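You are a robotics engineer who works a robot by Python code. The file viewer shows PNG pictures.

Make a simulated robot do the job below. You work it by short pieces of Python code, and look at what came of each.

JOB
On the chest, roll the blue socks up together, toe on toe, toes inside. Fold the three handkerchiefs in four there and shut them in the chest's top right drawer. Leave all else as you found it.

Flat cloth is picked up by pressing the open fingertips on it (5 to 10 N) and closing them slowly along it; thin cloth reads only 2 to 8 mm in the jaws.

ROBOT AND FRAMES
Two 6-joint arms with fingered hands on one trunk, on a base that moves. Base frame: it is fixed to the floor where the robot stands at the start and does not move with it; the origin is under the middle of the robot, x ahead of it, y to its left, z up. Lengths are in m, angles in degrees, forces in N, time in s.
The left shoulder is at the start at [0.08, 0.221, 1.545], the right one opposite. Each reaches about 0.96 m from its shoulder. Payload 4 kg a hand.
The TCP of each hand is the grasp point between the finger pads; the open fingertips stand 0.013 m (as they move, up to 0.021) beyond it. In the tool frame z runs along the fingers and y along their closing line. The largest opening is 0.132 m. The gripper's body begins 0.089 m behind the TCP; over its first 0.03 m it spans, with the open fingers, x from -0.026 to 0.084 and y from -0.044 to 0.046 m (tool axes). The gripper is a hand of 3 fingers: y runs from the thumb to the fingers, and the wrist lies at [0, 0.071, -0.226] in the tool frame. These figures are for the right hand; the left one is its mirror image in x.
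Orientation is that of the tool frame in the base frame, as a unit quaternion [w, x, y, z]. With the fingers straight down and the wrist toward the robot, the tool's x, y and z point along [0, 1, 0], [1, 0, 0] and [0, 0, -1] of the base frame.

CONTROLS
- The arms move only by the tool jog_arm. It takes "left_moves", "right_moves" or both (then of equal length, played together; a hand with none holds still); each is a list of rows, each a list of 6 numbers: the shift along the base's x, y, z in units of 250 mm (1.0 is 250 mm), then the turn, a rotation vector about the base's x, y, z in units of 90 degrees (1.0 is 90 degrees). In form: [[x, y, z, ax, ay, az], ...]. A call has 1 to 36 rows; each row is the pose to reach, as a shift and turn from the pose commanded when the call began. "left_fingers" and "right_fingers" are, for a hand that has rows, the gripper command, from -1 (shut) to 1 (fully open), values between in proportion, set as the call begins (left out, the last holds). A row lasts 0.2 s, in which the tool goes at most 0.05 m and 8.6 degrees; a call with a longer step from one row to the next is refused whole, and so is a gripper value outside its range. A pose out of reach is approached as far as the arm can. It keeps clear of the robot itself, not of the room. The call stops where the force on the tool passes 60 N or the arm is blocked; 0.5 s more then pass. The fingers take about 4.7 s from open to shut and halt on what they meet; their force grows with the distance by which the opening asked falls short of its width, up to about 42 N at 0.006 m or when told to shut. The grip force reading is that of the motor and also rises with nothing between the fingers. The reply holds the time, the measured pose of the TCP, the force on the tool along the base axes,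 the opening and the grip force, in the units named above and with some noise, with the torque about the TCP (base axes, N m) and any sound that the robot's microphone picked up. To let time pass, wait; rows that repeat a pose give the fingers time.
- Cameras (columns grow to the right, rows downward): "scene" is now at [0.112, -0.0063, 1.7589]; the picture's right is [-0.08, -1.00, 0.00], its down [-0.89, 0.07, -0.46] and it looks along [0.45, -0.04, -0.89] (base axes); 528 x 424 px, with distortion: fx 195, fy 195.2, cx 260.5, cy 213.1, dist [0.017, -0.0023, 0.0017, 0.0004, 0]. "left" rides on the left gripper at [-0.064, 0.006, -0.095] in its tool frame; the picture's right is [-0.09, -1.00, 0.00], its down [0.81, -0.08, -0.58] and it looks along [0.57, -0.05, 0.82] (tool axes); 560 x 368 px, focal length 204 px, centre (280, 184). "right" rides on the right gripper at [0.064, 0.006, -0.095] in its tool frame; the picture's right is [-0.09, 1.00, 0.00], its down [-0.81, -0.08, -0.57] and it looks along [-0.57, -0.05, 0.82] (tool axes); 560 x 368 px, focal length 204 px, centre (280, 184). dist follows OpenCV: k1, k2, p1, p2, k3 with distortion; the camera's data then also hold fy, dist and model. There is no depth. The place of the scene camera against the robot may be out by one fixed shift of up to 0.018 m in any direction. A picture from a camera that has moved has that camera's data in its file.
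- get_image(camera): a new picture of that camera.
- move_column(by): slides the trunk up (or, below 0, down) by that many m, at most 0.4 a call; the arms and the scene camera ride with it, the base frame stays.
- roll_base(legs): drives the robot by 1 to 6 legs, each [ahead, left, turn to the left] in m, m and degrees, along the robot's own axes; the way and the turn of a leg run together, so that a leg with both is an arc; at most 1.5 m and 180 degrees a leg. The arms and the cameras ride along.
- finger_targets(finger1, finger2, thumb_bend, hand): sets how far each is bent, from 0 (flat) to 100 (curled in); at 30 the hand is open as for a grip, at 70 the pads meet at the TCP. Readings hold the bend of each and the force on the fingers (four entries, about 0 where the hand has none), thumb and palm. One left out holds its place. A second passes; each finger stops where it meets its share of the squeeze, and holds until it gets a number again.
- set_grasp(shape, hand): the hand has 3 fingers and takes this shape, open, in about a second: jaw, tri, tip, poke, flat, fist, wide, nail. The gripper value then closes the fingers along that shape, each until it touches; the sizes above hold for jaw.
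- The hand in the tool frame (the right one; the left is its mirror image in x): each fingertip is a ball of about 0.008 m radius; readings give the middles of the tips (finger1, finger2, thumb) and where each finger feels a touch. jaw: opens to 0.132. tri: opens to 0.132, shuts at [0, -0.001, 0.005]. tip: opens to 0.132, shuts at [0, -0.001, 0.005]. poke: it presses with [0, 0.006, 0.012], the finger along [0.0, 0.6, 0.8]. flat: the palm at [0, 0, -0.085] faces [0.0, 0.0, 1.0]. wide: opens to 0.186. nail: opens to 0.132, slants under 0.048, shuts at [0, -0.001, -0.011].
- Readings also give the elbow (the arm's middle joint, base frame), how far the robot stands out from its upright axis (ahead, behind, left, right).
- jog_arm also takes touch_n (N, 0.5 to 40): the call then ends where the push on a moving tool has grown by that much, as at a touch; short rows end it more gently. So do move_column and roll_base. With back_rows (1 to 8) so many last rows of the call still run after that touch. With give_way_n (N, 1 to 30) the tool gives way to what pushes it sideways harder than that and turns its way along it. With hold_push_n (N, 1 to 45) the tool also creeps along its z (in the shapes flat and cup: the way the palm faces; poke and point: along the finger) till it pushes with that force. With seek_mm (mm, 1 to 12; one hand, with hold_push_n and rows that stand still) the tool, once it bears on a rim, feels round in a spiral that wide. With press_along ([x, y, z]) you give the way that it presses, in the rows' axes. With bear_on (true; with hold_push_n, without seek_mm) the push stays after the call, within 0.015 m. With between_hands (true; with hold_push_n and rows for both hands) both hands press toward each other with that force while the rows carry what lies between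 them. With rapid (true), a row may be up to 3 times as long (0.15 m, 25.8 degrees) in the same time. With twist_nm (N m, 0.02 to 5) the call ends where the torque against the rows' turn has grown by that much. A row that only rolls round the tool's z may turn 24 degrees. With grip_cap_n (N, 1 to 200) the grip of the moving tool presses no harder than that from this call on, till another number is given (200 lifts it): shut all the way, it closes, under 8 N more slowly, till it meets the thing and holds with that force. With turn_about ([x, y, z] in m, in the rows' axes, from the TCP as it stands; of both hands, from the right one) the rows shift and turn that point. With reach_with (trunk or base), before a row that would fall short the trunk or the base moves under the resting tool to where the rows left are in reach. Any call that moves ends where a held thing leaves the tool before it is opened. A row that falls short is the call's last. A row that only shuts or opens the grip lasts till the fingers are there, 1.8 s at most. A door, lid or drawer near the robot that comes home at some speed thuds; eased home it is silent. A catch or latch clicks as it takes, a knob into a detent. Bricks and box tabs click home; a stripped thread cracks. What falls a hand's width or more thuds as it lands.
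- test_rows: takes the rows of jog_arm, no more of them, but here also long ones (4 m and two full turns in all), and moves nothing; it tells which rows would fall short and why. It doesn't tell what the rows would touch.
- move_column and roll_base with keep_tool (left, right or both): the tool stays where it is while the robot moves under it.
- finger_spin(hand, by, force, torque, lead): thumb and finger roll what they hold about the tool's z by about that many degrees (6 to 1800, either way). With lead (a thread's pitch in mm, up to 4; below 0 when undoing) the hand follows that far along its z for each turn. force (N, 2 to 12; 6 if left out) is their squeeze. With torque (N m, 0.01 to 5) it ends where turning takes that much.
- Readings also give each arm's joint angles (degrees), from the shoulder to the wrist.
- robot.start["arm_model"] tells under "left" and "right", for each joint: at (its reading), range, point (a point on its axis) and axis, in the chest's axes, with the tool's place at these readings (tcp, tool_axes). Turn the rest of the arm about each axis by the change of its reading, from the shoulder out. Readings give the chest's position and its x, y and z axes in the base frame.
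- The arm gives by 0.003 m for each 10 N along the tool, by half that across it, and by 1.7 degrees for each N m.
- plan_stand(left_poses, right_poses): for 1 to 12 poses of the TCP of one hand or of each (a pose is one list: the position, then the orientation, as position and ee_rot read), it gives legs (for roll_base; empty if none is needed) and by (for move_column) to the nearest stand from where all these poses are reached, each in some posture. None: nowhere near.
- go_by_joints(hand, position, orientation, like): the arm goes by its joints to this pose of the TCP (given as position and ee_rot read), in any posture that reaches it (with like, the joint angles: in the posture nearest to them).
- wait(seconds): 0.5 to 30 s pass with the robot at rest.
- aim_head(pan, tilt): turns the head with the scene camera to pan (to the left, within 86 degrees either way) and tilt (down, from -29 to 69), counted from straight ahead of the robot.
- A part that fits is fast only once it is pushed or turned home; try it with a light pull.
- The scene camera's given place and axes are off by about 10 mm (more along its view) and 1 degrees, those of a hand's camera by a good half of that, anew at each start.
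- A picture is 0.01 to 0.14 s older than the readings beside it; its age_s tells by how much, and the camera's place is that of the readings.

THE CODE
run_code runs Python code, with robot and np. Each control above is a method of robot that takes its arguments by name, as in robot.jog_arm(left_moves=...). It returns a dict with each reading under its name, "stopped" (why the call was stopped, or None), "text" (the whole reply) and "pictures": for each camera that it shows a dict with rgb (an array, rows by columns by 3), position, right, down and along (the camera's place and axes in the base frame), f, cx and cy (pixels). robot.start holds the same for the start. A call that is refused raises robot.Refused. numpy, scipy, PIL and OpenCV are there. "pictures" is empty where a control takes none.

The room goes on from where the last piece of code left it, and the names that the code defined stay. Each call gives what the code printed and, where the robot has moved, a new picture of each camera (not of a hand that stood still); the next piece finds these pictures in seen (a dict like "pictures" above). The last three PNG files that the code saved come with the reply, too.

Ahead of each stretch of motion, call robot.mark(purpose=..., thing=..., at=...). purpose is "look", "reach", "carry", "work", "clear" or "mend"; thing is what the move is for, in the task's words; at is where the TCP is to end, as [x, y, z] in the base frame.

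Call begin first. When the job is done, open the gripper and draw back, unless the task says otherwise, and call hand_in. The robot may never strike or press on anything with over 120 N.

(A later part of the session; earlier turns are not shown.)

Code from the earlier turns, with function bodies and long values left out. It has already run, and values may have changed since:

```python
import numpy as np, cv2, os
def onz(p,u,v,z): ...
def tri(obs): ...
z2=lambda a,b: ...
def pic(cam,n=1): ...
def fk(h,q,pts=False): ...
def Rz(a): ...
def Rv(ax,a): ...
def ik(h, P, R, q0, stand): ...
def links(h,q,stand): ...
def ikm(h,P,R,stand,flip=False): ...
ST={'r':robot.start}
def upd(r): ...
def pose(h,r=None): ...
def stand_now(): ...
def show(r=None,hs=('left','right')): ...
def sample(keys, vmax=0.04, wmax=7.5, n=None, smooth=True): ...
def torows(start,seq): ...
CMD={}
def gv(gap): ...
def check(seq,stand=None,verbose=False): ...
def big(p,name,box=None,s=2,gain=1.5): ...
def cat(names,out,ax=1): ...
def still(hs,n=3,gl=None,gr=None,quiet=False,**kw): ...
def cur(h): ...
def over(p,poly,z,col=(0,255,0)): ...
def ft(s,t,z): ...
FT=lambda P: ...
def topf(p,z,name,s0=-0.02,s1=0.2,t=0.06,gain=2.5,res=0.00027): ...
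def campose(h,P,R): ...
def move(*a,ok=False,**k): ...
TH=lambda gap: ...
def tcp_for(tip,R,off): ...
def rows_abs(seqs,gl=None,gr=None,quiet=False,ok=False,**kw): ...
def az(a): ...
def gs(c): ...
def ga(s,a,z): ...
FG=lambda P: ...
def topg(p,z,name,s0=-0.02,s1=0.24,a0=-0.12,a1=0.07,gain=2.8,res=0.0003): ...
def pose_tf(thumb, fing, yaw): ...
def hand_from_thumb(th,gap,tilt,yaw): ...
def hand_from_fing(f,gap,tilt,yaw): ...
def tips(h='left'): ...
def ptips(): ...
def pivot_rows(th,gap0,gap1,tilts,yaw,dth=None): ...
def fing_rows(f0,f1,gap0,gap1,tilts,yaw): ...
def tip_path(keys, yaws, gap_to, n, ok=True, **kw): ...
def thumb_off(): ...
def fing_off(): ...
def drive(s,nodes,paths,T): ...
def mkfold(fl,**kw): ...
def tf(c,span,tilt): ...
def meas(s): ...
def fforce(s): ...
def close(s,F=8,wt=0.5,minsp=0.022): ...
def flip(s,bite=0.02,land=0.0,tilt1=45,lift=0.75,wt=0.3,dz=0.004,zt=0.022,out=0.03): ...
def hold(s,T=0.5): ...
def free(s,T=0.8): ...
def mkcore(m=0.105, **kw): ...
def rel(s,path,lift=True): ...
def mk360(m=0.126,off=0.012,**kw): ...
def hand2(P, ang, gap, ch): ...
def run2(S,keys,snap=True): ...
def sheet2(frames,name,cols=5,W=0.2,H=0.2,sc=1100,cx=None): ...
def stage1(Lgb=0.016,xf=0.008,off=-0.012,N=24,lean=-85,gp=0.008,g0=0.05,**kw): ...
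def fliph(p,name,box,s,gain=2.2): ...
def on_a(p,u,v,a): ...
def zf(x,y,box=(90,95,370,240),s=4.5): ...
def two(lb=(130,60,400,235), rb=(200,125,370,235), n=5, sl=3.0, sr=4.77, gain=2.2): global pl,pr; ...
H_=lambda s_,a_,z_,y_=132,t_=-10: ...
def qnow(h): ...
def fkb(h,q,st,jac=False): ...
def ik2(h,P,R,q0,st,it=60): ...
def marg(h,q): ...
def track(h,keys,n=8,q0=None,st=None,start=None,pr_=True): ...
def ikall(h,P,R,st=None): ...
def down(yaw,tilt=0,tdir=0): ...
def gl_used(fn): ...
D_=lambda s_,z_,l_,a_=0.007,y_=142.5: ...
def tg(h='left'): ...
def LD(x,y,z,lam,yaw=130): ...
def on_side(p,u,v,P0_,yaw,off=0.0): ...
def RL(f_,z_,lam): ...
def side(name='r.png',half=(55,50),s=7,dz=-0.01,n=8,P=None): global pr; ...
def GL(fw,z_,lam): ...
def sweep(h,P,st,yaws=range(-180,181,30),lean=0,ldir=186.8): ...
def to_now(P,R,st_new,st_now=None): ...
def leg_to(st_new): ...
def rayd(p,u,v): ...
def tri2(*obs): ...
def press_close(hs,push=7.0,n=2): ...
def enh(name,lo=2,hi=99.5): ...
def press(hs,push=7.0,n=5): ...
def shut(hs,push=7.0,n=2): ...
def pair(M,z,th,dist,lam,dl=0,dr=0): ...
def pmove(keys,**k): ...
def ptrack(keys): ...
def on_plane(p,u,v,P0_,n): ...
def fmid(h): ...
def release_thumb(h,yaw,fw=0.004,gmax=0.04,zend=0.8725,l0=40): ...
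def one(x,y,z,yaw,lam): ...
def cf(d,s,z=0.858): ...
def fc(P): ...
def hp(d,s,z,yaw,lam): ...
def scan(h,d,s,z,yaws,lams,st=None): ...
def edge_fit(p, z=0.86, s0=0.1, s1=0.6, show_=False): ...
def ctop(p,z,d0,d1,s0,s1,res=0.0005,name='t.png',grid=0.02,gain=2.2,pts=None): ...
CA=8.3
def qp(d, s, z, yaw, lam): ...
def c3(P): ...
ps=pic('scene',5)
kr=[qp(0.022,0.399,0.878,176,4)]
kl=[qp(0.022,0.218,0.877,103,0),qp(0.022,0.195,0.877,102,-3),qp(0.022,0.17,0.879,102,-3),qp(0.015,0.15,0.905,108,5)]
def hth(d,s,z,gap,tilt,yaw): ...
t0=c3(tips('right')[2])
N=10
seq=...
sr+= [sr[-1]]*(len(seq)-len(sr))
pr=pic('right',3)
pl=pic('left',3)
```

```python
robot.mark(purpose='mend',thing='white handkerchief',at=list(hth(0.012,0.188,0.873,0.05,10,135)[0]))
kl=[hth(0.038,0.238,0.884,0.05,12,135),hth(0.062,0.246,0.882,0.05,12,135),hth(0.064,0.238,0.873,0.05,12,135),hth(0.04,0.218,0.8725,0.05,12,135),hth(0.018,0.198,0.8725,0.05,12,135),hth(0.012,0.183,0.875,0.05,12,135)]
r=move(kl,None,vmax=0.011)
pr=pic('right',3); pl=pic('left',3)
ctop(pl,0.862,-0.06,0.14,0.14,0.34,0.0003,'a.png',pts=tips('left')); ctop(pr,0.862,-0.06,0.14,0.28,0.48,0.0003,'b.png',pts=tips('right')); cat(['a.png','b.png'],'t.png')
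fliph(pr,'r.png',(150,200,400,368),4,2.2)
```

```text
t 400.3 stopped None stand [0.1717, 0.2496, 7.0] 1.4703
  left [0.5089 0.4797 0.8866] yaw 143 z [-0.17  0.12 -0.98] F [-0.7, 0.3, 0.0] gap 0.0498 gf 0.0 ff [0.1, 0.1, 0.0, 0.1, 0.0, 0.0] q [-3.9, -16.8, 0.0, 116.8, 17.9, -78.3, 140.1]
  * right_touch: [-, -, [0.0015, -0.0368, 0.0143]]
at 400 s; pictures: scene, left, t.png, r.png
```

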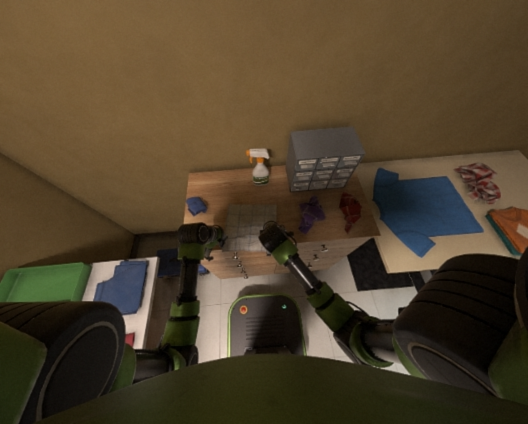

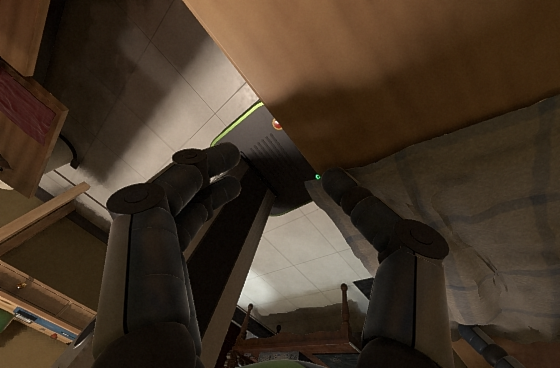

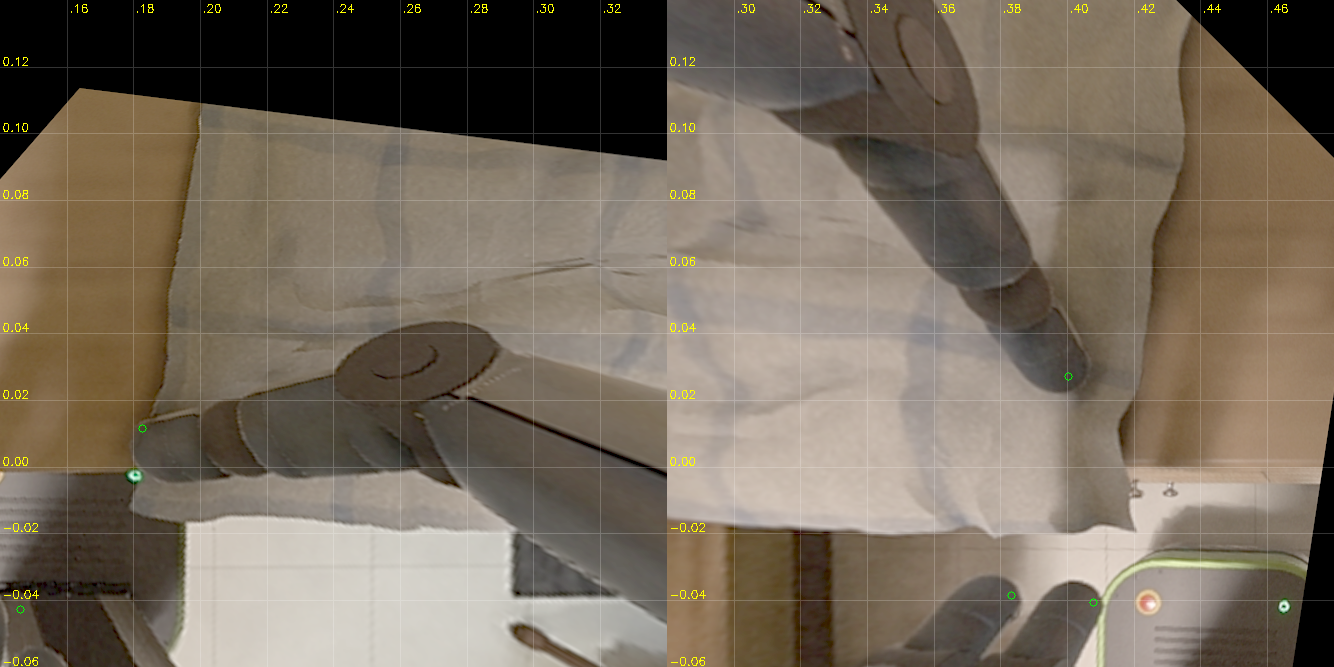

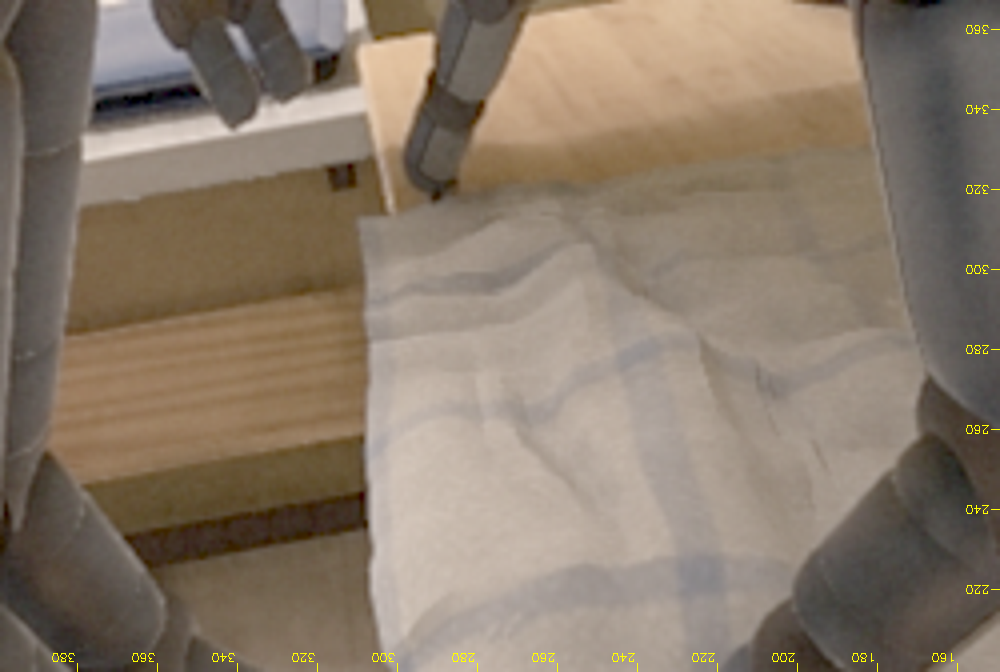

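```python
robot.mark(purpose='reach',thing='white handkerchief',at=list(qp(-0.0125,0.197,0.8615,148,57)[0]))
r=move([hth(0.016,0.193,0.877,0.05,12,136),hth(0.017,0.197,0.8692,0.05,12,138)],None,vmax=0.008,quiet=True)
print(ST['r']['left_wrist_force'])
Pl,Rl=cur('left'); Pr,Rr=cur('right')
kl=[(Pl-0.013*az(CA),Rl),qp(-0.024,0.183,0.886,142,5),qp(-0.023,0.189,0.874,146,30),qp(-0.013,0.196,0.862,148,57)]
kr=[(Pr-0.007*az(CA)-0.002*az(CA+90),Rr),qp(-0.020,0.402,0.885,176,8),qp(-0.019,0.402,0.874,177,31),qp(-0.0105,0.401,0.862,178,57)]
track('left',kl); track('right',kr)
r=move(kl,kr,gl=0.054,gr=0.054,vmax=0.010)
pr=pic('right',3); pl=pic('left',3)
big(pr,'r.png',(130,60,430,368),3,2.2); big(pl,'l.png',(130,60,430,368),3,2.2); cat(['l.png','r.png'],'t.png')
print([c3(t) for t in tips('left')],[c3(t) for t in tips('right')])
```

```text
[-0.5, 0.8, 4.0]
   left [0.503 0.463 0.88 ] [ -8 -18 116  15 -75 146] err 0.000 dq 1 margin 26 elbow [0.14 0.48 1.1 ] wrist [0.48 0.48 1.12]
   left [0.499 0.456 0.891] [ -1 -27 122  29 -59 137] err 0.000 dq 2 margin 25 elbow [0.08 0.46 1.12] wrist [0.42 0.5  1.11]
   left [0.499 0.451 0.878] [ 14 -37 114  74 -45  93] err 0.000 dq 7 margin 25 elbow [0.04 0.41 1.15] wrist [0.34 0.53 1.04]
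   left [0.509 0.446 0.865] [ 29 -33  92 113 -68  53] err 0.000 dq 7 margin 29 elbow [0.08 0.38 1.14] wrist [0.3  0.54 0.93]
   right [0.542 0.242 0.876] [ -35  -13  111  -22  -70 -140] err 0.000 dq 0 margin 32 elbow [0.23 0.01 1.1 ] wrist [0.49 0.24 1.11]
   right [0.535 0.239 0.89 ] [ -43  -20  116  -36  -63 -128] err 0.000 dq 2 margin 31 elbow [ 0.21 -0.03  1.11] wrist [0.43 0.23 1.1 ]
   right [0.534 0.239 0.878] [-58 -26 109 -72 -59 -93] err 0.000 dq 5 margin 31 elbow [ 0.22 -0.08  1.12] wrist [0.36 0.22 1.04]
   right [0.54  0.241 0.865] [ -70  -23   87 -105  -75  -61] err 0.000 dq 5 margin 37 elbow [ 0.25 -0.07  1.11] wrist [0.31 0.22 0.93]
t 403.9 stopped None stand [0.1718, 0.2496, 7.0] 1.4703
  left [0.4982 0.4515 0.8815] yaw 154 z [ 0.38 -0.19 -0.91] F [-0.7, 0.0, -0.7] gap 0.0538 gf 0.0 ff [0.0, 0.0, 0.0, 0.0, 0.0, 0.0] q [10.9, -36.1, 0.0, 117.6, 62.8, -45.3, 103.5]
  right [0.5337 0.2387 0.877 ] yaw -175 z [ 0.54  0.05 -0.84] F [0.5, -0.4, 0.2] gap 0.0546 gf 0.1 ff [0.0, 0.1, 0.0, 0.0, 0.1, 0.0] q [-59.5, -26.6, 0.0, 107.9, -75.1, -60.1, -89.6]
  * left hand out of reach, approached as far as the arm can: row 8 (row 8: the arm would meet the robot's body; short by 0.004 m and 7.0 degrees)
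Traceback (most recent call last):
  File "code186", line 8, in <module>
    r=move(kl,kr,gl=0.054,gr=0.054,vmax=0.010)
  File "code30", line 6, in move
    CMD.clear(); raise RuntimeError('fell short: '+[l for l in r['text'].split('\n') if 'out of reach' in l][0])
                 ^^^^^^^^^^^^^^^^^^^^^^^^^^^^^^^^^^^^^^^^^^^^^^^^^^^^^^^^^^^^^^^^^^^^^^^^^^^^^^^^^^^^^^^^^^^^^^^
RuntimeError: fell short: left hand out of reach, approached as far as the arm can: row 8 (row 8: the arm would meet the robot's body; short by 0.004 m and 7.0 degrees)
at 404 s; pictures: scene, right, left
```

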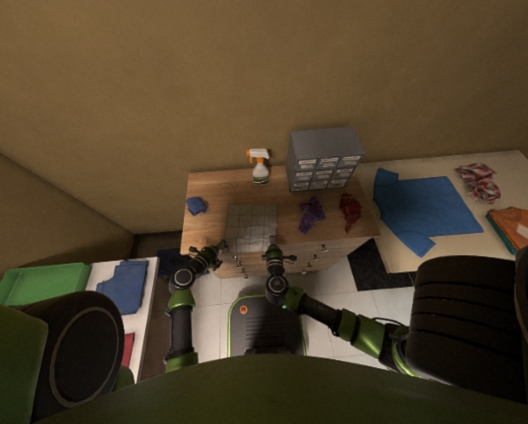

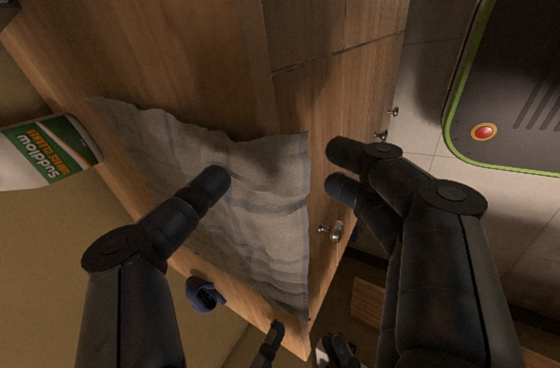

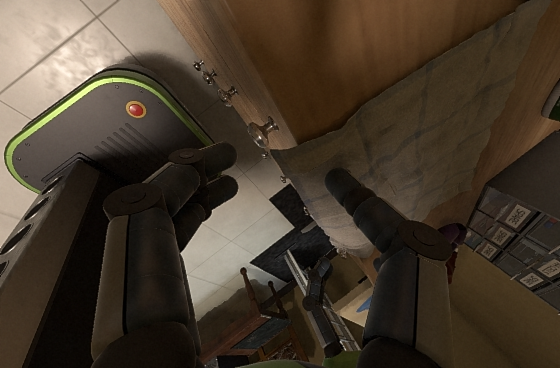

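```python
pr=pic('right',3); pl=pic('left',3)
for nm,a,b in (('C',(309,319),(272,151)),('B',(309.5,131),(338,252))):
    X,e=tri2((pr,*a),(pl,*b)); print(nm,c3(X),e)
for yw in (130,136,142):
    kl=[qp(-0.023,0.187,0.873,(146+yw)/2,35),qp(-0.0145,0.195,0.862,yw,57)]
    kr=[qp(-0.016,0.402,0.869,177,43),qp(-0.0105,0.401,0.862,178,57)]
    seq=sample({'left':[cur('left')]+kl,'right':[cur('right')]+kr},0.01,7.5)
    print(yw,robot.test_rows(left_moves=torows(cur('left'),seq['left']),right_moves=torows(cur('right'),seq['right']))['text'])
big(pr,'r.png',(130,60,430,368),3,2.2); big(pl,'l.png',(130,60,430,368),3,2.2); cat(['l.png','r.png'],'t.png')
```

```text
C [-0.0171  0.1854  0.8566] [0.0019, 0.0019]
B [-0.0216  0.4155  0.8382] [0.0002, 0.0002]
130 left hand would fall short: row 1, 2, 3, 4, 5, 6 (row 1: the arm would meet the robot's body; short by 0.002 m and 5.0 degrees; the last pose is in reach with the trunk moved by 0.05 m; with reach_with the robot looks for a place from which the rows are in reach)
left fingertips at the last pose, as now bent (base frame): [[0.505, 0.467, 0.833], [0.489, 0.449, 0.833], [0.525, 0.433, 0.893]]
right fingertips at the last pose, as now bent (base frame): [[0.527, 0.228, 0.833], [0.524, 0.252, 0.833], [0.563, 0.244, 0.893]]
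136 left hand would fall short: row 1, 2, 3, 4, 5, 6 (row 1: the arm would meet the robot's body; short by 0.002 m and 5.0 degrees; the last pose is in reach with the trunk moved by 0.05 m; with reach_with the robot looks for a place from which the rows are in reach)
left fingertips at the last pose, as now bent (base frame): [[0.503, 0.466, 0.833], [0.489, 0.447, 0.833], [0.527, 0.434, 0.893]]
right fingertips at the last pose, as now bent (base frame): [[0.527, 0.228, 0.833], [0.524, 0.252, 0.833], [0.563, 0.244, 0.893]]
142 left hand would fall short: row 1, 2, 3, 4, 5 (row 1: the arm would meet the robot's body; short by 0.003 m and 6.0 degrees; the last pose is in reach with the trunk moved by 0.1 m; with reach_with the robot looks for a place from which the rows are in reach)
left fingertips at the last pose, as now bent (base frame): [[0.501, 0.465, 0.833], [0.489, 0.445, 0.833], [0.528, 0.436, 0.893]]
right fingertips at the last pose, as now bent (base frame): [[0.527, 0.228, 0.833], [0.524, 0.252, 0.833], [0.563, 0.244, 0.893]]
at 404 s; pictures: scene, t.png
```

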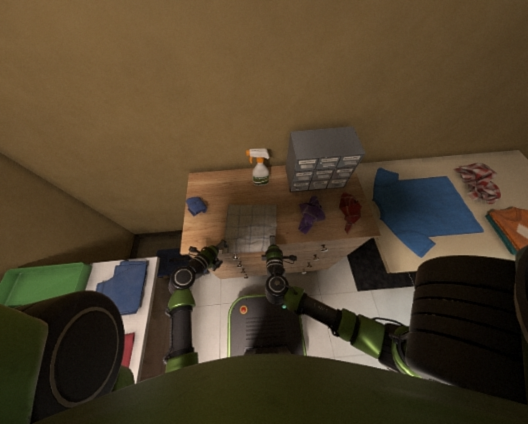

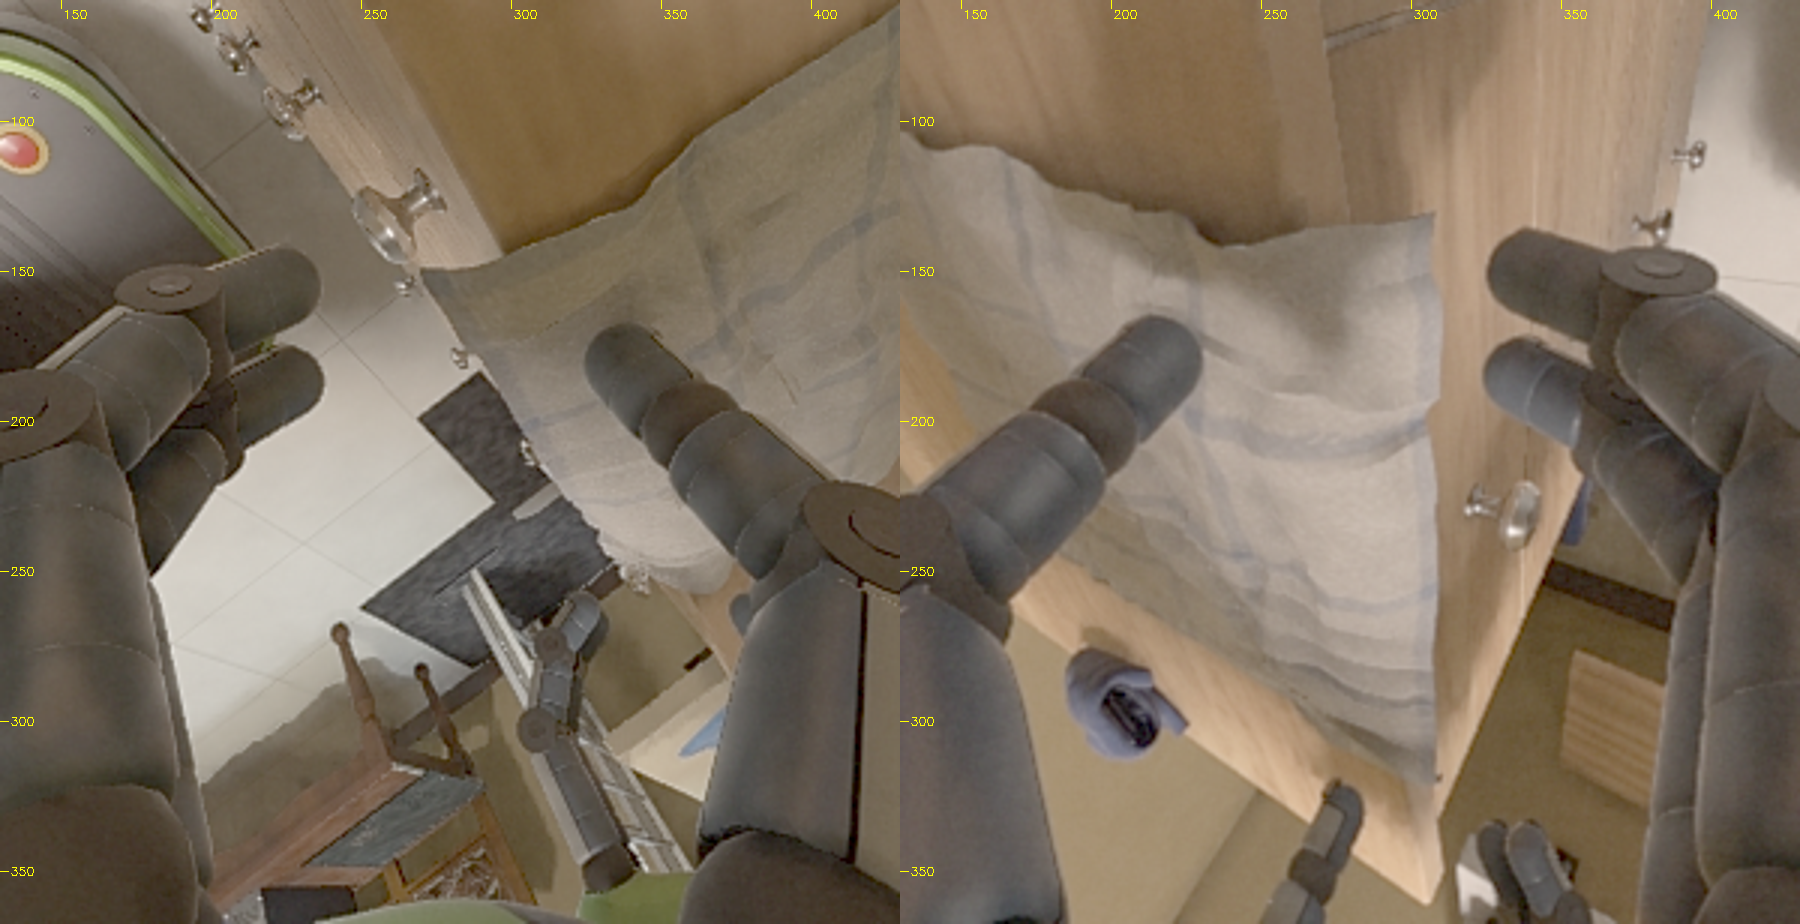

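```python
robot.mark(purpose='reach',thing='white handkerchief',at=list(qp(-0.0125,0.194,0.8615,150,57)[0]))
r=upd(robot.roll_base(legs=[[-0.07,0,0]],keep_tool='both')); CMD.clear(); show(r)
kl=[qp(-0.022,0.189,0.872,149,38),qp(-0.0125,0.194,0.8615,150,58)]
kr=[qp(-0.024,0.402,0.858,177,48),qp(-0.0125,0.402,0.852,178,64)]
seq=sample({'left':[cur('left')]+kl,'right':[cur('right')]+kr},0.01,7.5)
print(robot.test_rows(left_moves=torows(cur('left'),seq['left']),right_moves=torows(cur('right'),seq['right']))['text'])
for h in seq:
    for P,R in seq[h]: print(h,[c3(P+R@np.array(t)) for t in ST['r'][h+'_fingertips']])
```

```text
t 406.2 stopped None stand [0.093, 0.2392, 6.9] 1.4703
  left [0.497  0.4511 0.8812] yaw 153 z [ 0.38 -0.19 -0.91] F [-1.1, 0.3, -0.9] gap 0.0538 gf 0.1 ff [0.0, 0.0, 0.1, 0.1, 0.0, 0.1] q [7.3, -25.5, 0.0, 112.0, 57.1, -44.8, 112.2]
  right [0.5324 0.2388 0.8763] yaw -175 z [ 0.54  0.05 -0.84] F [0.4, -0.3, 0.2] gap 0.0546 gf 0.1 ff [0.1, 0.0, 0.0, 0.0, 0.1, 0.0] q [-45.1, -20.1, 0.0, 103.6, -72.4, -47.0, -97.2]
left hand would fall short: row 5, 6 (row 5: the arm would meet the robot's body; short by 0.005 m and 6.0 degrees; the last pose is in reach with the trunk moved by 0.05 m; with reach_with the robot looks for a place from which the rows are in reach)
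left fingertips at the last pose, as now bent (base frame): [[0.5, 0.464, 0.832], [0.491, 0.442, 0.832], [0.529, 0.44, 0.893]]
right fingertips at the last pose, as now bent (base frame): [[0.528, 0.227, 0.821], [0.526, 0.251, 0.821], [0.557, 0.242, 0.885]]
left [array([-0.0433,  0.1609,  0.8584]), array([-0.0562,  0.1818,  0.8582]), array([0.0009, 0.2062, 0.8933])]
left [array([-0.0411,  0.1627,  0.8538]), array([-0.0534,  0.1839,  0.8537]), array([0.0014, 0.2049, 0.8942])]
left [array([-0.0378,  0.1648,  0.8484]), array([-0.0496,  0.1862,  0.8484]), array([0.0018, 0.2037, 0.8947])]
left [array([-0.0328,  0.1676,  0.8424]), array([-0.0445,  0.1891,  0.8425]), array([0.0021, 0.2034, 0.8946])]
left [array([-0.0274,  0.1708,  0.8366]), array([-0.039 ,  0.1924,  0.8369]), array([0.0027, 0.2036, 0.8936])]
left [array([-0.0224,  0.1739,  0.8317]), array([-0.0339,  0.1955,  0.8321]), array([0.0034, 0.2039, 0.8922])]
right [array([-0.0508,  0.4123,  0.8448]), array([-0.0486,  0.3886,  0.8449]), array([0.0057, 0.4033, 0.8889])]
right [array([-0.0497,  0.4123,  0.8364]), array([-0.0476,  0.3886,  0.8365]), array([0.0019, 0.403 , 0.8861])]
right [array([-0.0467,  0.4125,  0.83  ]), array([-0.0447,  0.3888,  0.8302]), array([-0.0008,  0.4028,  0.8849])]
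right [array([-0.0417,  0.4128,  0.8252]), array([-0.0398,  0.389 ,  0.8255]), array([-0.0011,  0.4025,  0.884 ])]
right [array([-0.035 ,  0.413 ,  0.8219]), array([-0.0333,  0.3892,  0.8223]), array([0.0005, 0.4023, 0.8839])]
right [array([-0.0281,  0.4132,  0.8205]), array([-0.0265,  0.3894,  0.8209]), array([0.0029, 0.4021, 0.8848])]
at 406 s; pictures: scene
```

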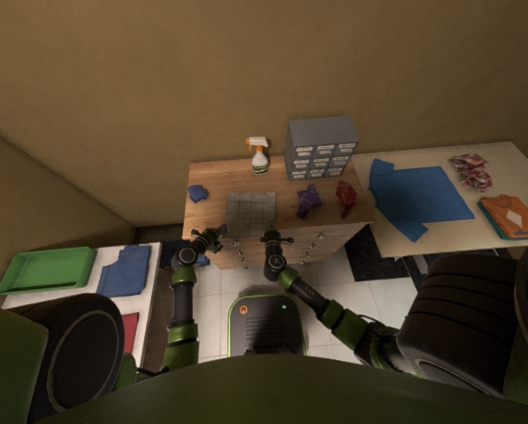

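```python
def tst(left=None,right=None,vmax=0.04,wmax=7.5):
    keys={h:[cur(h)]+k for h,k in (('left',left),('right',right)) if k}
    seq=sample(keys,vmax,wmax); args={h+'_moves':torows(keys[h][0],seq[h]) for h in seq}
    t=robot.test_rows(**args)['text']; L=[l for l in t.split('\n') if 'fingertips' not in l]
    return ' / '.join(l[:150] for l in L)
for yw in (120,130,140,150,160):
    for lam in (45,52,60,70):
        print(yw,lam,tst([qp(-0.0135,0.194,0.8615,yw,lam)]))
```

```text
120 45 every row is in reach
120 52 every row is in reach
120 60 left hand would fall short: row 3, 4, 5 (row 3: the arm would meet the robot's body; short by 0.003 m and 6.0 degrees; another posture of the arm reac
120 70 left hand would fall short: row 3, 4, 5, 6, 7, 8 (row 3: the arm would meet the robot's body; short by 0.003 m and 7.0 degrees; another posture of the
130 45 every row is in reach
130 52 left hand would fall short: row 3, 4, 5 (row 3: the arm would meet the robot's body; short by 0.004 m and 7.0 degrees; another posture of the arm reac
130 60 left hand would fall short: row 3, 4, 5, 6 (row 3: the arm would meet the robot's body; short by 0.004 m and 7.0 degrees; another posture of the arm r
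130 70 left hand would fall short: row 3, 4, 5, 6, 7, 8 (row 3: the arm would meet the robot's body; short by 0.003 m and 6.0 degrees; another posture of the
140 45 left hand would fall short: row 4 (row 4: the arm would meet the robot's body; short by 0.006 m and 6.0 degrees; the last pose is in reach with the tr
140 52 left hand would fall short: row 3, 4, 5 (row 3: the arm would meet the robot's body; short by 0.002 m and 3.0 degrees; another posture of the arm reac
140 60 left hand would fall short: row 3, 4, 5, 6 (row 3: the arm would meet the robot's body; short by 0.003 m and 5.0 degrees; another posture of the arm r
140 70 left hand would fall short: row 3, 4, 5, 6, 7 (row 3: the arm would meet the robot's body; short by 0.003 m and 6.0 degrees; another posture of the ar
150 45 every row is in reach
150 52 every row is in reach
150 60 left hand would fall short: row 4, 5, 6 (row 4: the arm would meet the robot's body; short by 0.002 m and 4.0 degrees; the last pose is in reach with 
150 70 left hand would fall short: row 4, 5, 6, 7 (row 4: the arm would meet the robot's body; short by 0.004 m and 9.0 degrees; another posture of the arm r
160 45 every row is in reach
160 52 every row is in reach
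160 60 every row is in reach
160 70 every row is in reach
at 406 s; pictures: scene
```

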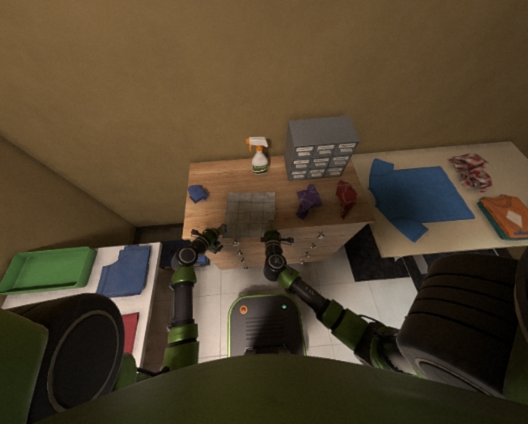

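```python
kl=[qp(-0.022,0.190,0.872,152,38),qp(-0.012,0.195,0.8612,157,57)]
kr=[qp(-0.026,0.402,0.857,177,48),qp(-0.0125,0.402,0.852,178,64)]
track('left',kl+[qp(0.01,0.195,0.92,152,45),qp(0.10,0.197,0.96,150,20),qp(0.19,0.2,0.89,148,0)])
t_=tst(kl,kr,0.01); print(t_)
if 'short' not in t_:
    r=move(kl,kr,vmax=0.01,quiet=True)
    pr=pic('right',2); pl=pic('left',2)
    big(pr,'r.png',(180,90,400,260),4,2.2); big(pl,'l.png',(180,90,400,260),4,2.2); cat(['l.png','r.png'],'t.png')
    print([c3(t) for t in tips('left')],[c3(t) for t in tips('right')])
```

```text
left [0.5   0.45  0.876] [  8 -29 106  88 -34  84] err 0.000 dq 5 margin 36 elbow [0.   0.43 1.12] wrist [0.32 0.52 1.01]
   left [0.509 0.446 0.864] [  7 -28  90 137 -44  37] err 0.000 dq 7 margin 27 elbow [0.01 0.44 1.12] wrist [0.29 0.5  0.93]
   left [0.532 0.45  0.924] [  8 -28 109  93 -35  83] err 0.000 dq 7 margin 31 elbow [0.01 0.43 1.12] wrist [0.33 0.52 1.03]
   left [0.623 0.46  0.965] [  0  -5 111  31 -54 145] err 0.000 dq 11 margin 27 elbow [0.15 0.47 1.09] wrist [0.49 0.51 1.15]
   left [0.714 0.47  0.895] [ -4  19  76  20 -60 149] err 0.000 dq 6 margin 23 elbow [0.31 0.48 1.13] wrist [0.65 0.5  1.12]
every row is in reach
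[array([-0.0248,  0.176 ,  0.8321]), array([-0.0336,  0.1989,  0.8324]), array([0.0054, 0.203 , 0.892 ])] [array([-0.0283,  0.4128,  0.8209]), array([-0.0268,  0.3891,  0.8213]), array([0.0025, 0.4018, 0.8853])]
at 408 s; pictures: scene, right, left, t.png
```

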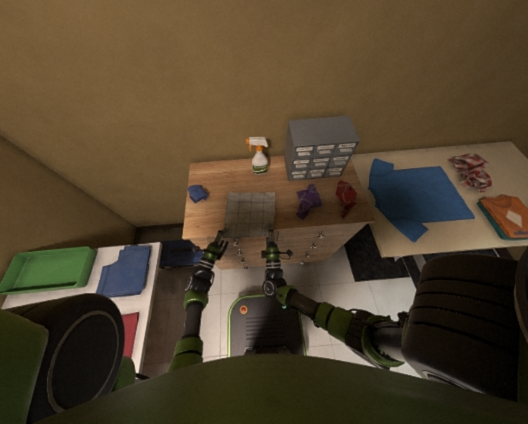

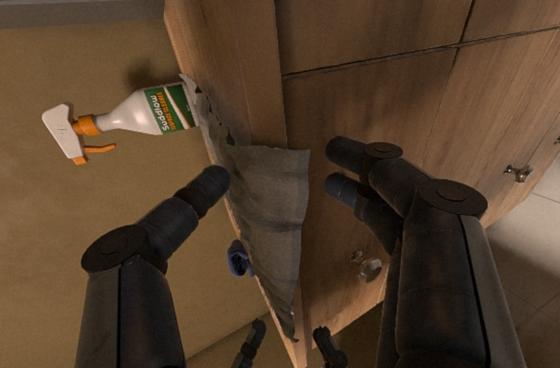

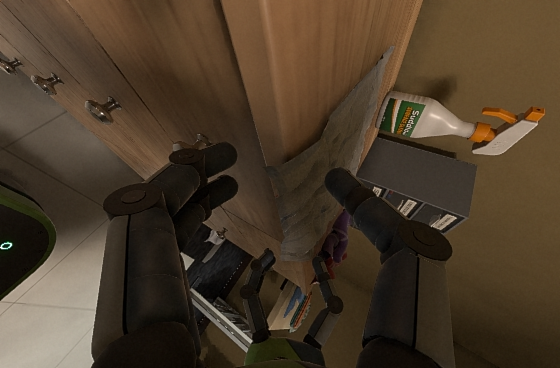

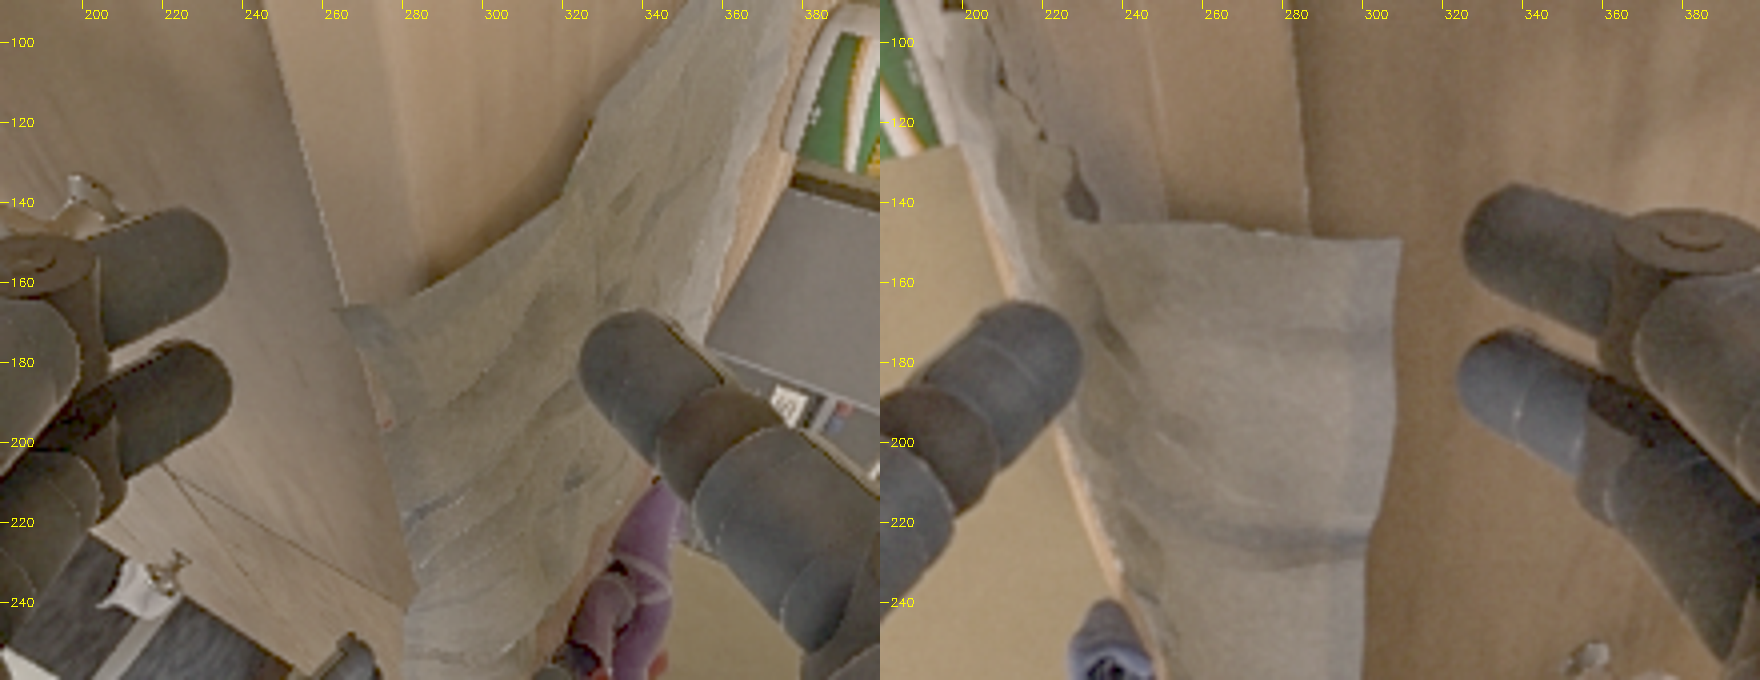

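```python
sr=[qp(-0.008,0.402,0.852,178,68),qp(-0.005,0.402,0.853,178,70),qp(-0.005,0.402,0.854,178,70),qp(-0.006,0.402,0.855,178,70),qp(-0.0075,0.402,0.856,178,69),qp(-0.009,0.402,0.857,178,68),qp(-0.0105,0.402,0.858,178,67)]+[qp(-0.012,0.402,0.859,178,66)]*4
sl=[qp(-0.011,0.196,0.860,157,57)]*2+[qp(-0.0105,0.197,0.860,157,57)]*9
r=rows_abs({'left':sl,'right':sr},gl=0.0,gr=0.0)
pr=pic('right',2); pl=pic('left',2)
big(pr,'r.png',(180,90,400,260),4,2.2); big(pl,'l.png',(180,90,400,260),4,2.2); cat(['l.png','r.png'],'t.png')
```

```text
t 411.1 stopped None stand [0.0929, 0.2392, 6.9] 1.4704
  left [0.5091 0.4444 0.8646] yaw 165 z [ 0.81 -0.21 -0.54] F [-4.1, -0.3, 2.3] gap 0.0 gf 12.6 ff [3.3, 0.0, 0.0, 0.0, 0.1, 0.0] q [6.1, -27.7, 0.0, 89.8, 138.5, -44.3, 36.2]
  right [0.5374 0.2401 0.8621] yaw -174 z [ 0.91  0.1  -0.4 ] F [1.5, 0.6, 1.9] gap 0.0 gf 19.8 ff [0.0, 0.1, 0.0, 0.0, 0.0, 0.1] q [-54.0, -15.3, 0.0, 73.9, -124.0, -70.9, -47.3]
  * left_touch: [[-0.0123, 0.0033, 0.0094], -, -]
at 411 s; pictures: scene, right, left, t.png
```

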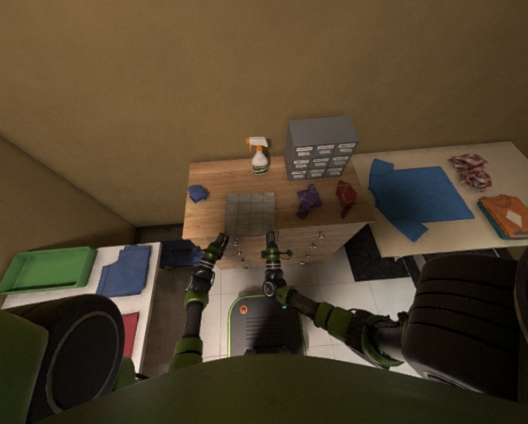

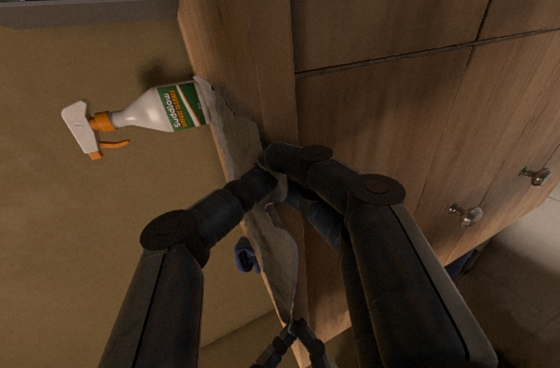

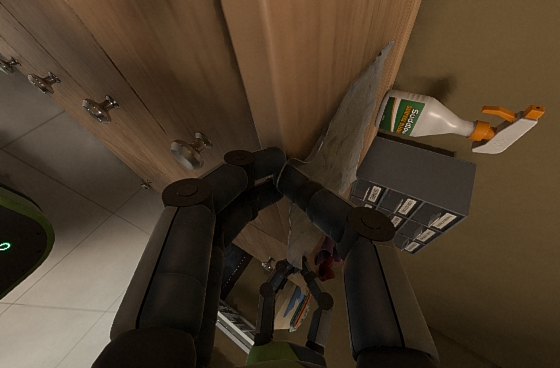

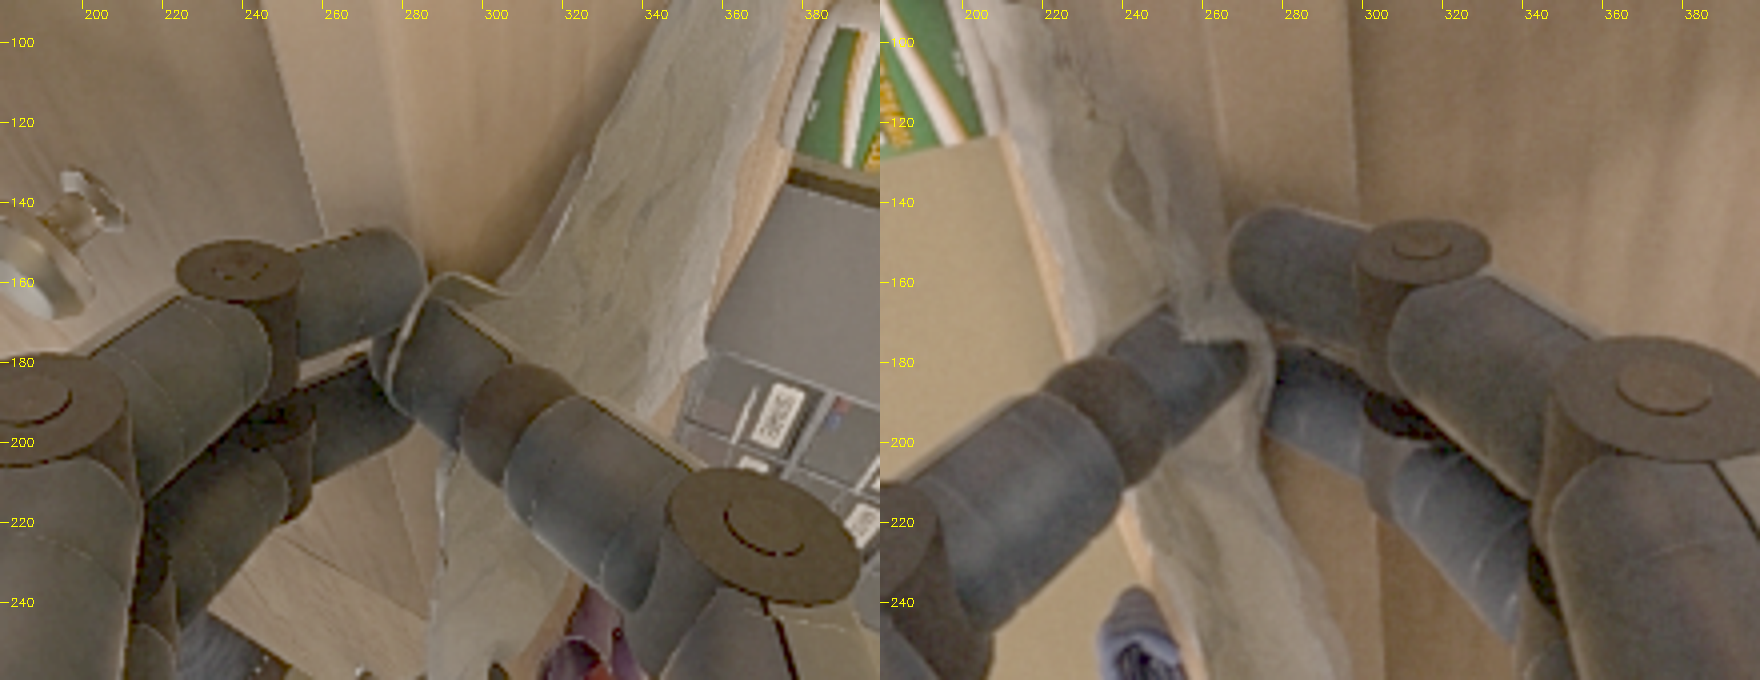

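```python
robot.mark(purpose='work',thing='white handkerchief',at=list(cf(0.20,0.32,0.88)))
kl=[qp(-0.014,0.197,0.88,156,54),qp(0.025,0.201,0.925,152,40),qp(0.115,0.209,0.955,149,16)]
kr=[qp(-0.014,0.402,0.88,178,60),qp(0.025,0.407,0.925,177,44),qp(0.112,0.416,0.955,174,16)]
print(tst(kl,kr,0.025))
r=move(kl,kr,vmax=0.025)
pr=pic('right',3); pl=pic('left',3); ps=pic('scene',4)
ctop(pl,0.862,0.04,0.28,0.14,0.42,0.0004,'a.png'); ctop(pr,0.862,0.04,0.28,0.22,0.50,0.0004,'b.png'); cat(['a.png','b.png'],'t.png')
big(pr,'r.png',None,1.6,2.2); big(pl,'l.png',None,1.6,2.2); cat(['l.png','r.png'],'u.png')
```

```text
every row is in reach
t 414.1 stopped None stand [0.093, 0.2392, 6.9] 1.4703
  left [0.6401 0.4504 0.9582] yaw 157 z [ 0.25 -0.1  -0.96] F [-0.1, 0.1, -0.5] gap 0.0 gf 9.2 ff [0.0, 0.0, 0.0, 0.0, 0.1, 0.0] q [-2.4, -0.7, 0.0, 107.5, 26.6, -57.2, 148.8]
  right [0.6662 0.2446 0.9603] yaw -178 z [ 0.28  0.02 -0.96] F [-0.3, -0.2, -0.4] gap 0.0 gf 20.5 ff [0.1, 0.0, 0.1, 0.0, 0.0, 0.0] q [-25.0, 2.1, 0.0, 104.4, -29.1, -57.6, -145.7]
at 414 s; pictures: scene, right, left, t.png, u.png
```

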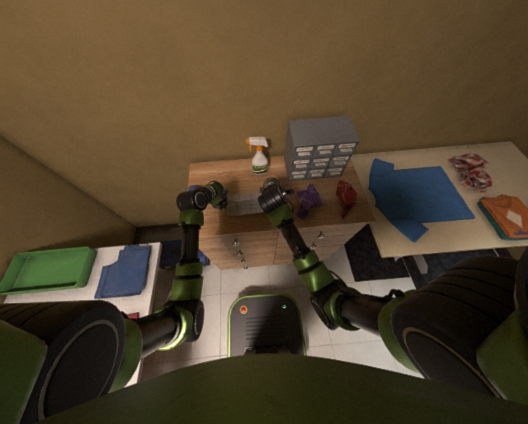

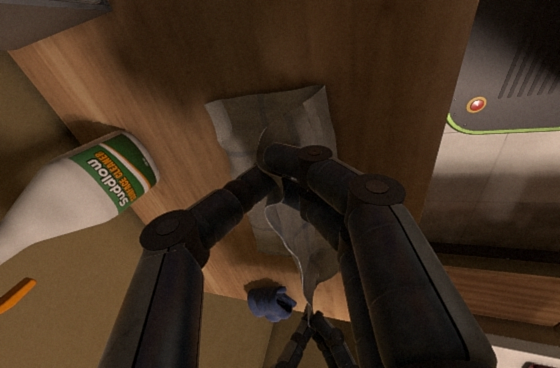

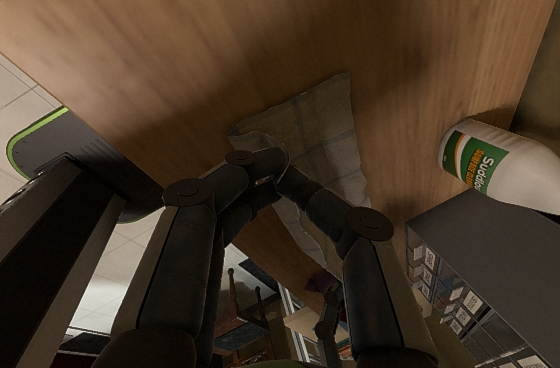

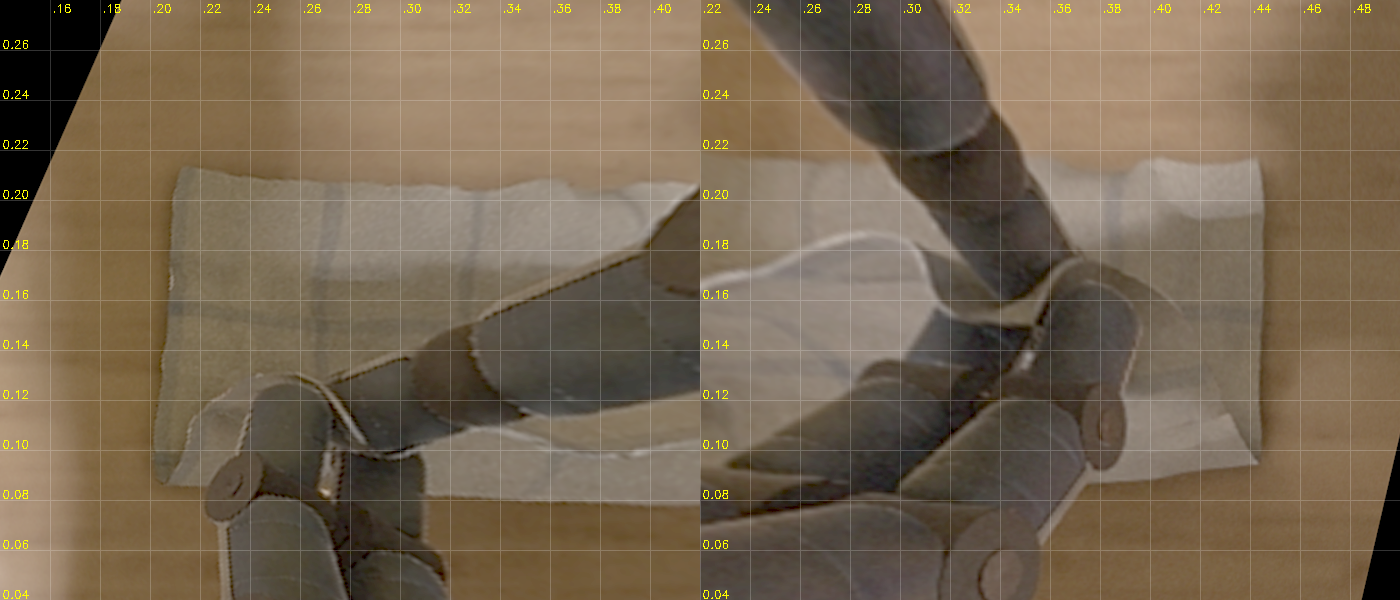

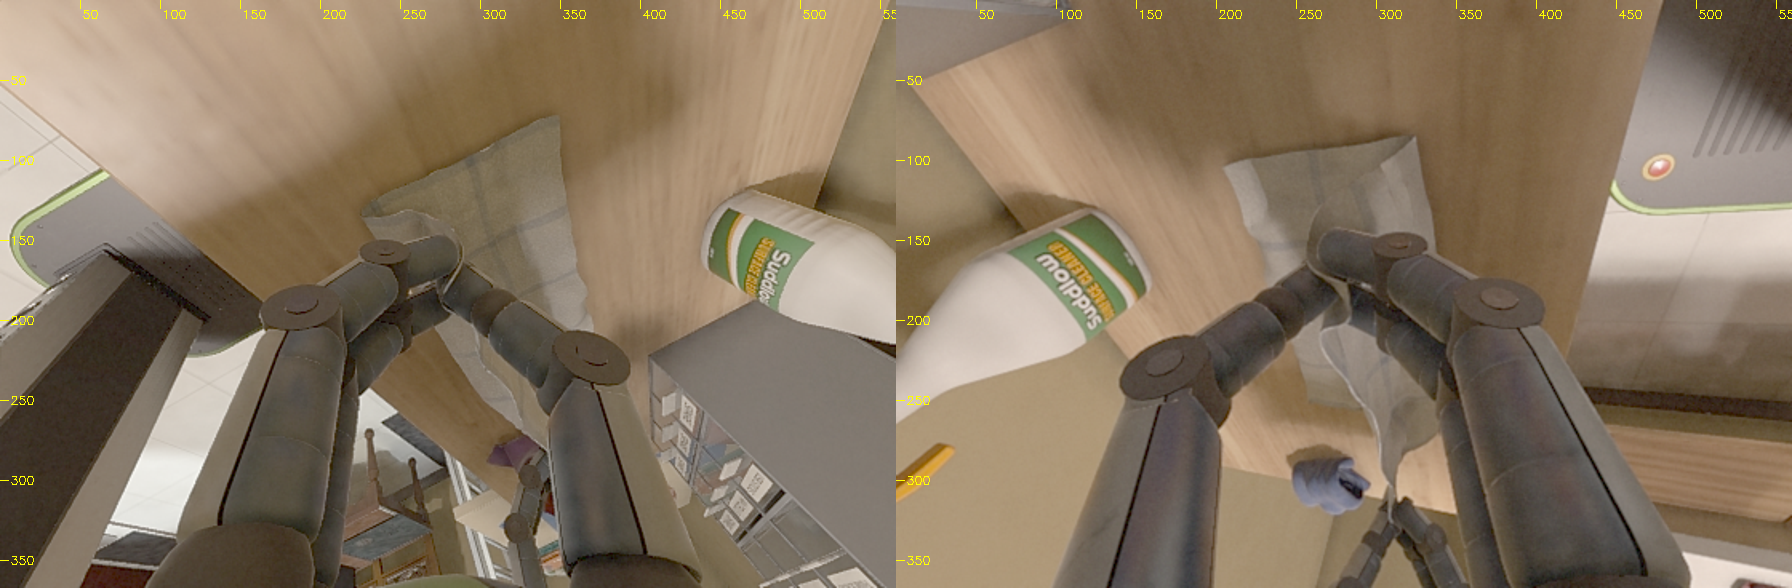

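```python
kl=[qp(0.165,0.217,0.925,147,-2),qp(0.196,0.221,0.881,145,-14)]
kr=[qp(0.160,0.424,0.925,172,-2),qp(0.191,0.428,0.881,170,-14)]
track('left',kl); track('right',kr)
t_=tst(kl,kr,0.022); print(t_)
if 'short' not in t_:
    r=move(kl,kr,vmax=0.022)
    pr=pic('right',3); pl=pic('left',3); ps=pic('scene',4)
    ctop(pl,0.864,0.04,0.28,0.14,0.42,0.0004,'a.png'); ctop(pr,0.864,0.04,0.28,0.22,0.50,0.0004,'b.png'); cat(['a.png','b.png'],'t.png')
    big(pr,'r.png',None,1.6,2.2); big(pl,'l.png',None,1.6,2.2); cat(['l.png','r.png'],'u.png')
```

```text
left [0.692 0.449 0.93 ] [ -6  17  86  17 -68 153] err 0.000 dq 3 margin 19 elbow [0.29 0.47 1.12] wrist [0.63 0.48 1.16]
   left [0.724 0.449 0.886] [ -8  30  59  12 -66 152] err 0.000 dq 4 margin 19 elbow [0.37 0.46 1.17] wrist [0.71 0.46 1.12]
   right [0.717 0.244 0.93 ] [ -18   19   83  -16  -67 -153] err 0.000 dq 3 margin 19 elbow [0.34 0.1  1.13] wrist [0.65 0.24 1.16]
   right [0.749 0.244 0.886] [ -15   33   55  -11  -64 -154] err 0.000 dq 4 margin 18 elbow [0.42 0.12 1.18] wrist [0.73 0.24 1.12]
every row is in reach
t 416.3 stopped None stand [0.0929, 0.2392, 6.9] 1.4703
  left [0.7245 0.4491 0.8847] yaw 153 z [-0.22  0.11 -0.97] F [-0.5, -0.7, 0.9] gap 0.0 gf 8.8 ff [0.1, 0.0, 0.1, 0.0, 0.1, 0.0] q [-8.6, 29.9, 0.0, 59.5, 11.5, -66.1, 152.6]
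  right [0.7483 0.2442 0.8859] yaw 178 z [-0.24  0.01 -0.97] F [-0.2, 0.6, -0.3] gap 0.0 gf 20.4 ff [0.0, 0.0, 0.1, 0.1, 0.0, 0.0] q [-14.9, 31.6, 0.0, 56.8, -11.0, -64.5, -153.8]
at 416 s; pictures: scene, right, left, t.png, u.png
```

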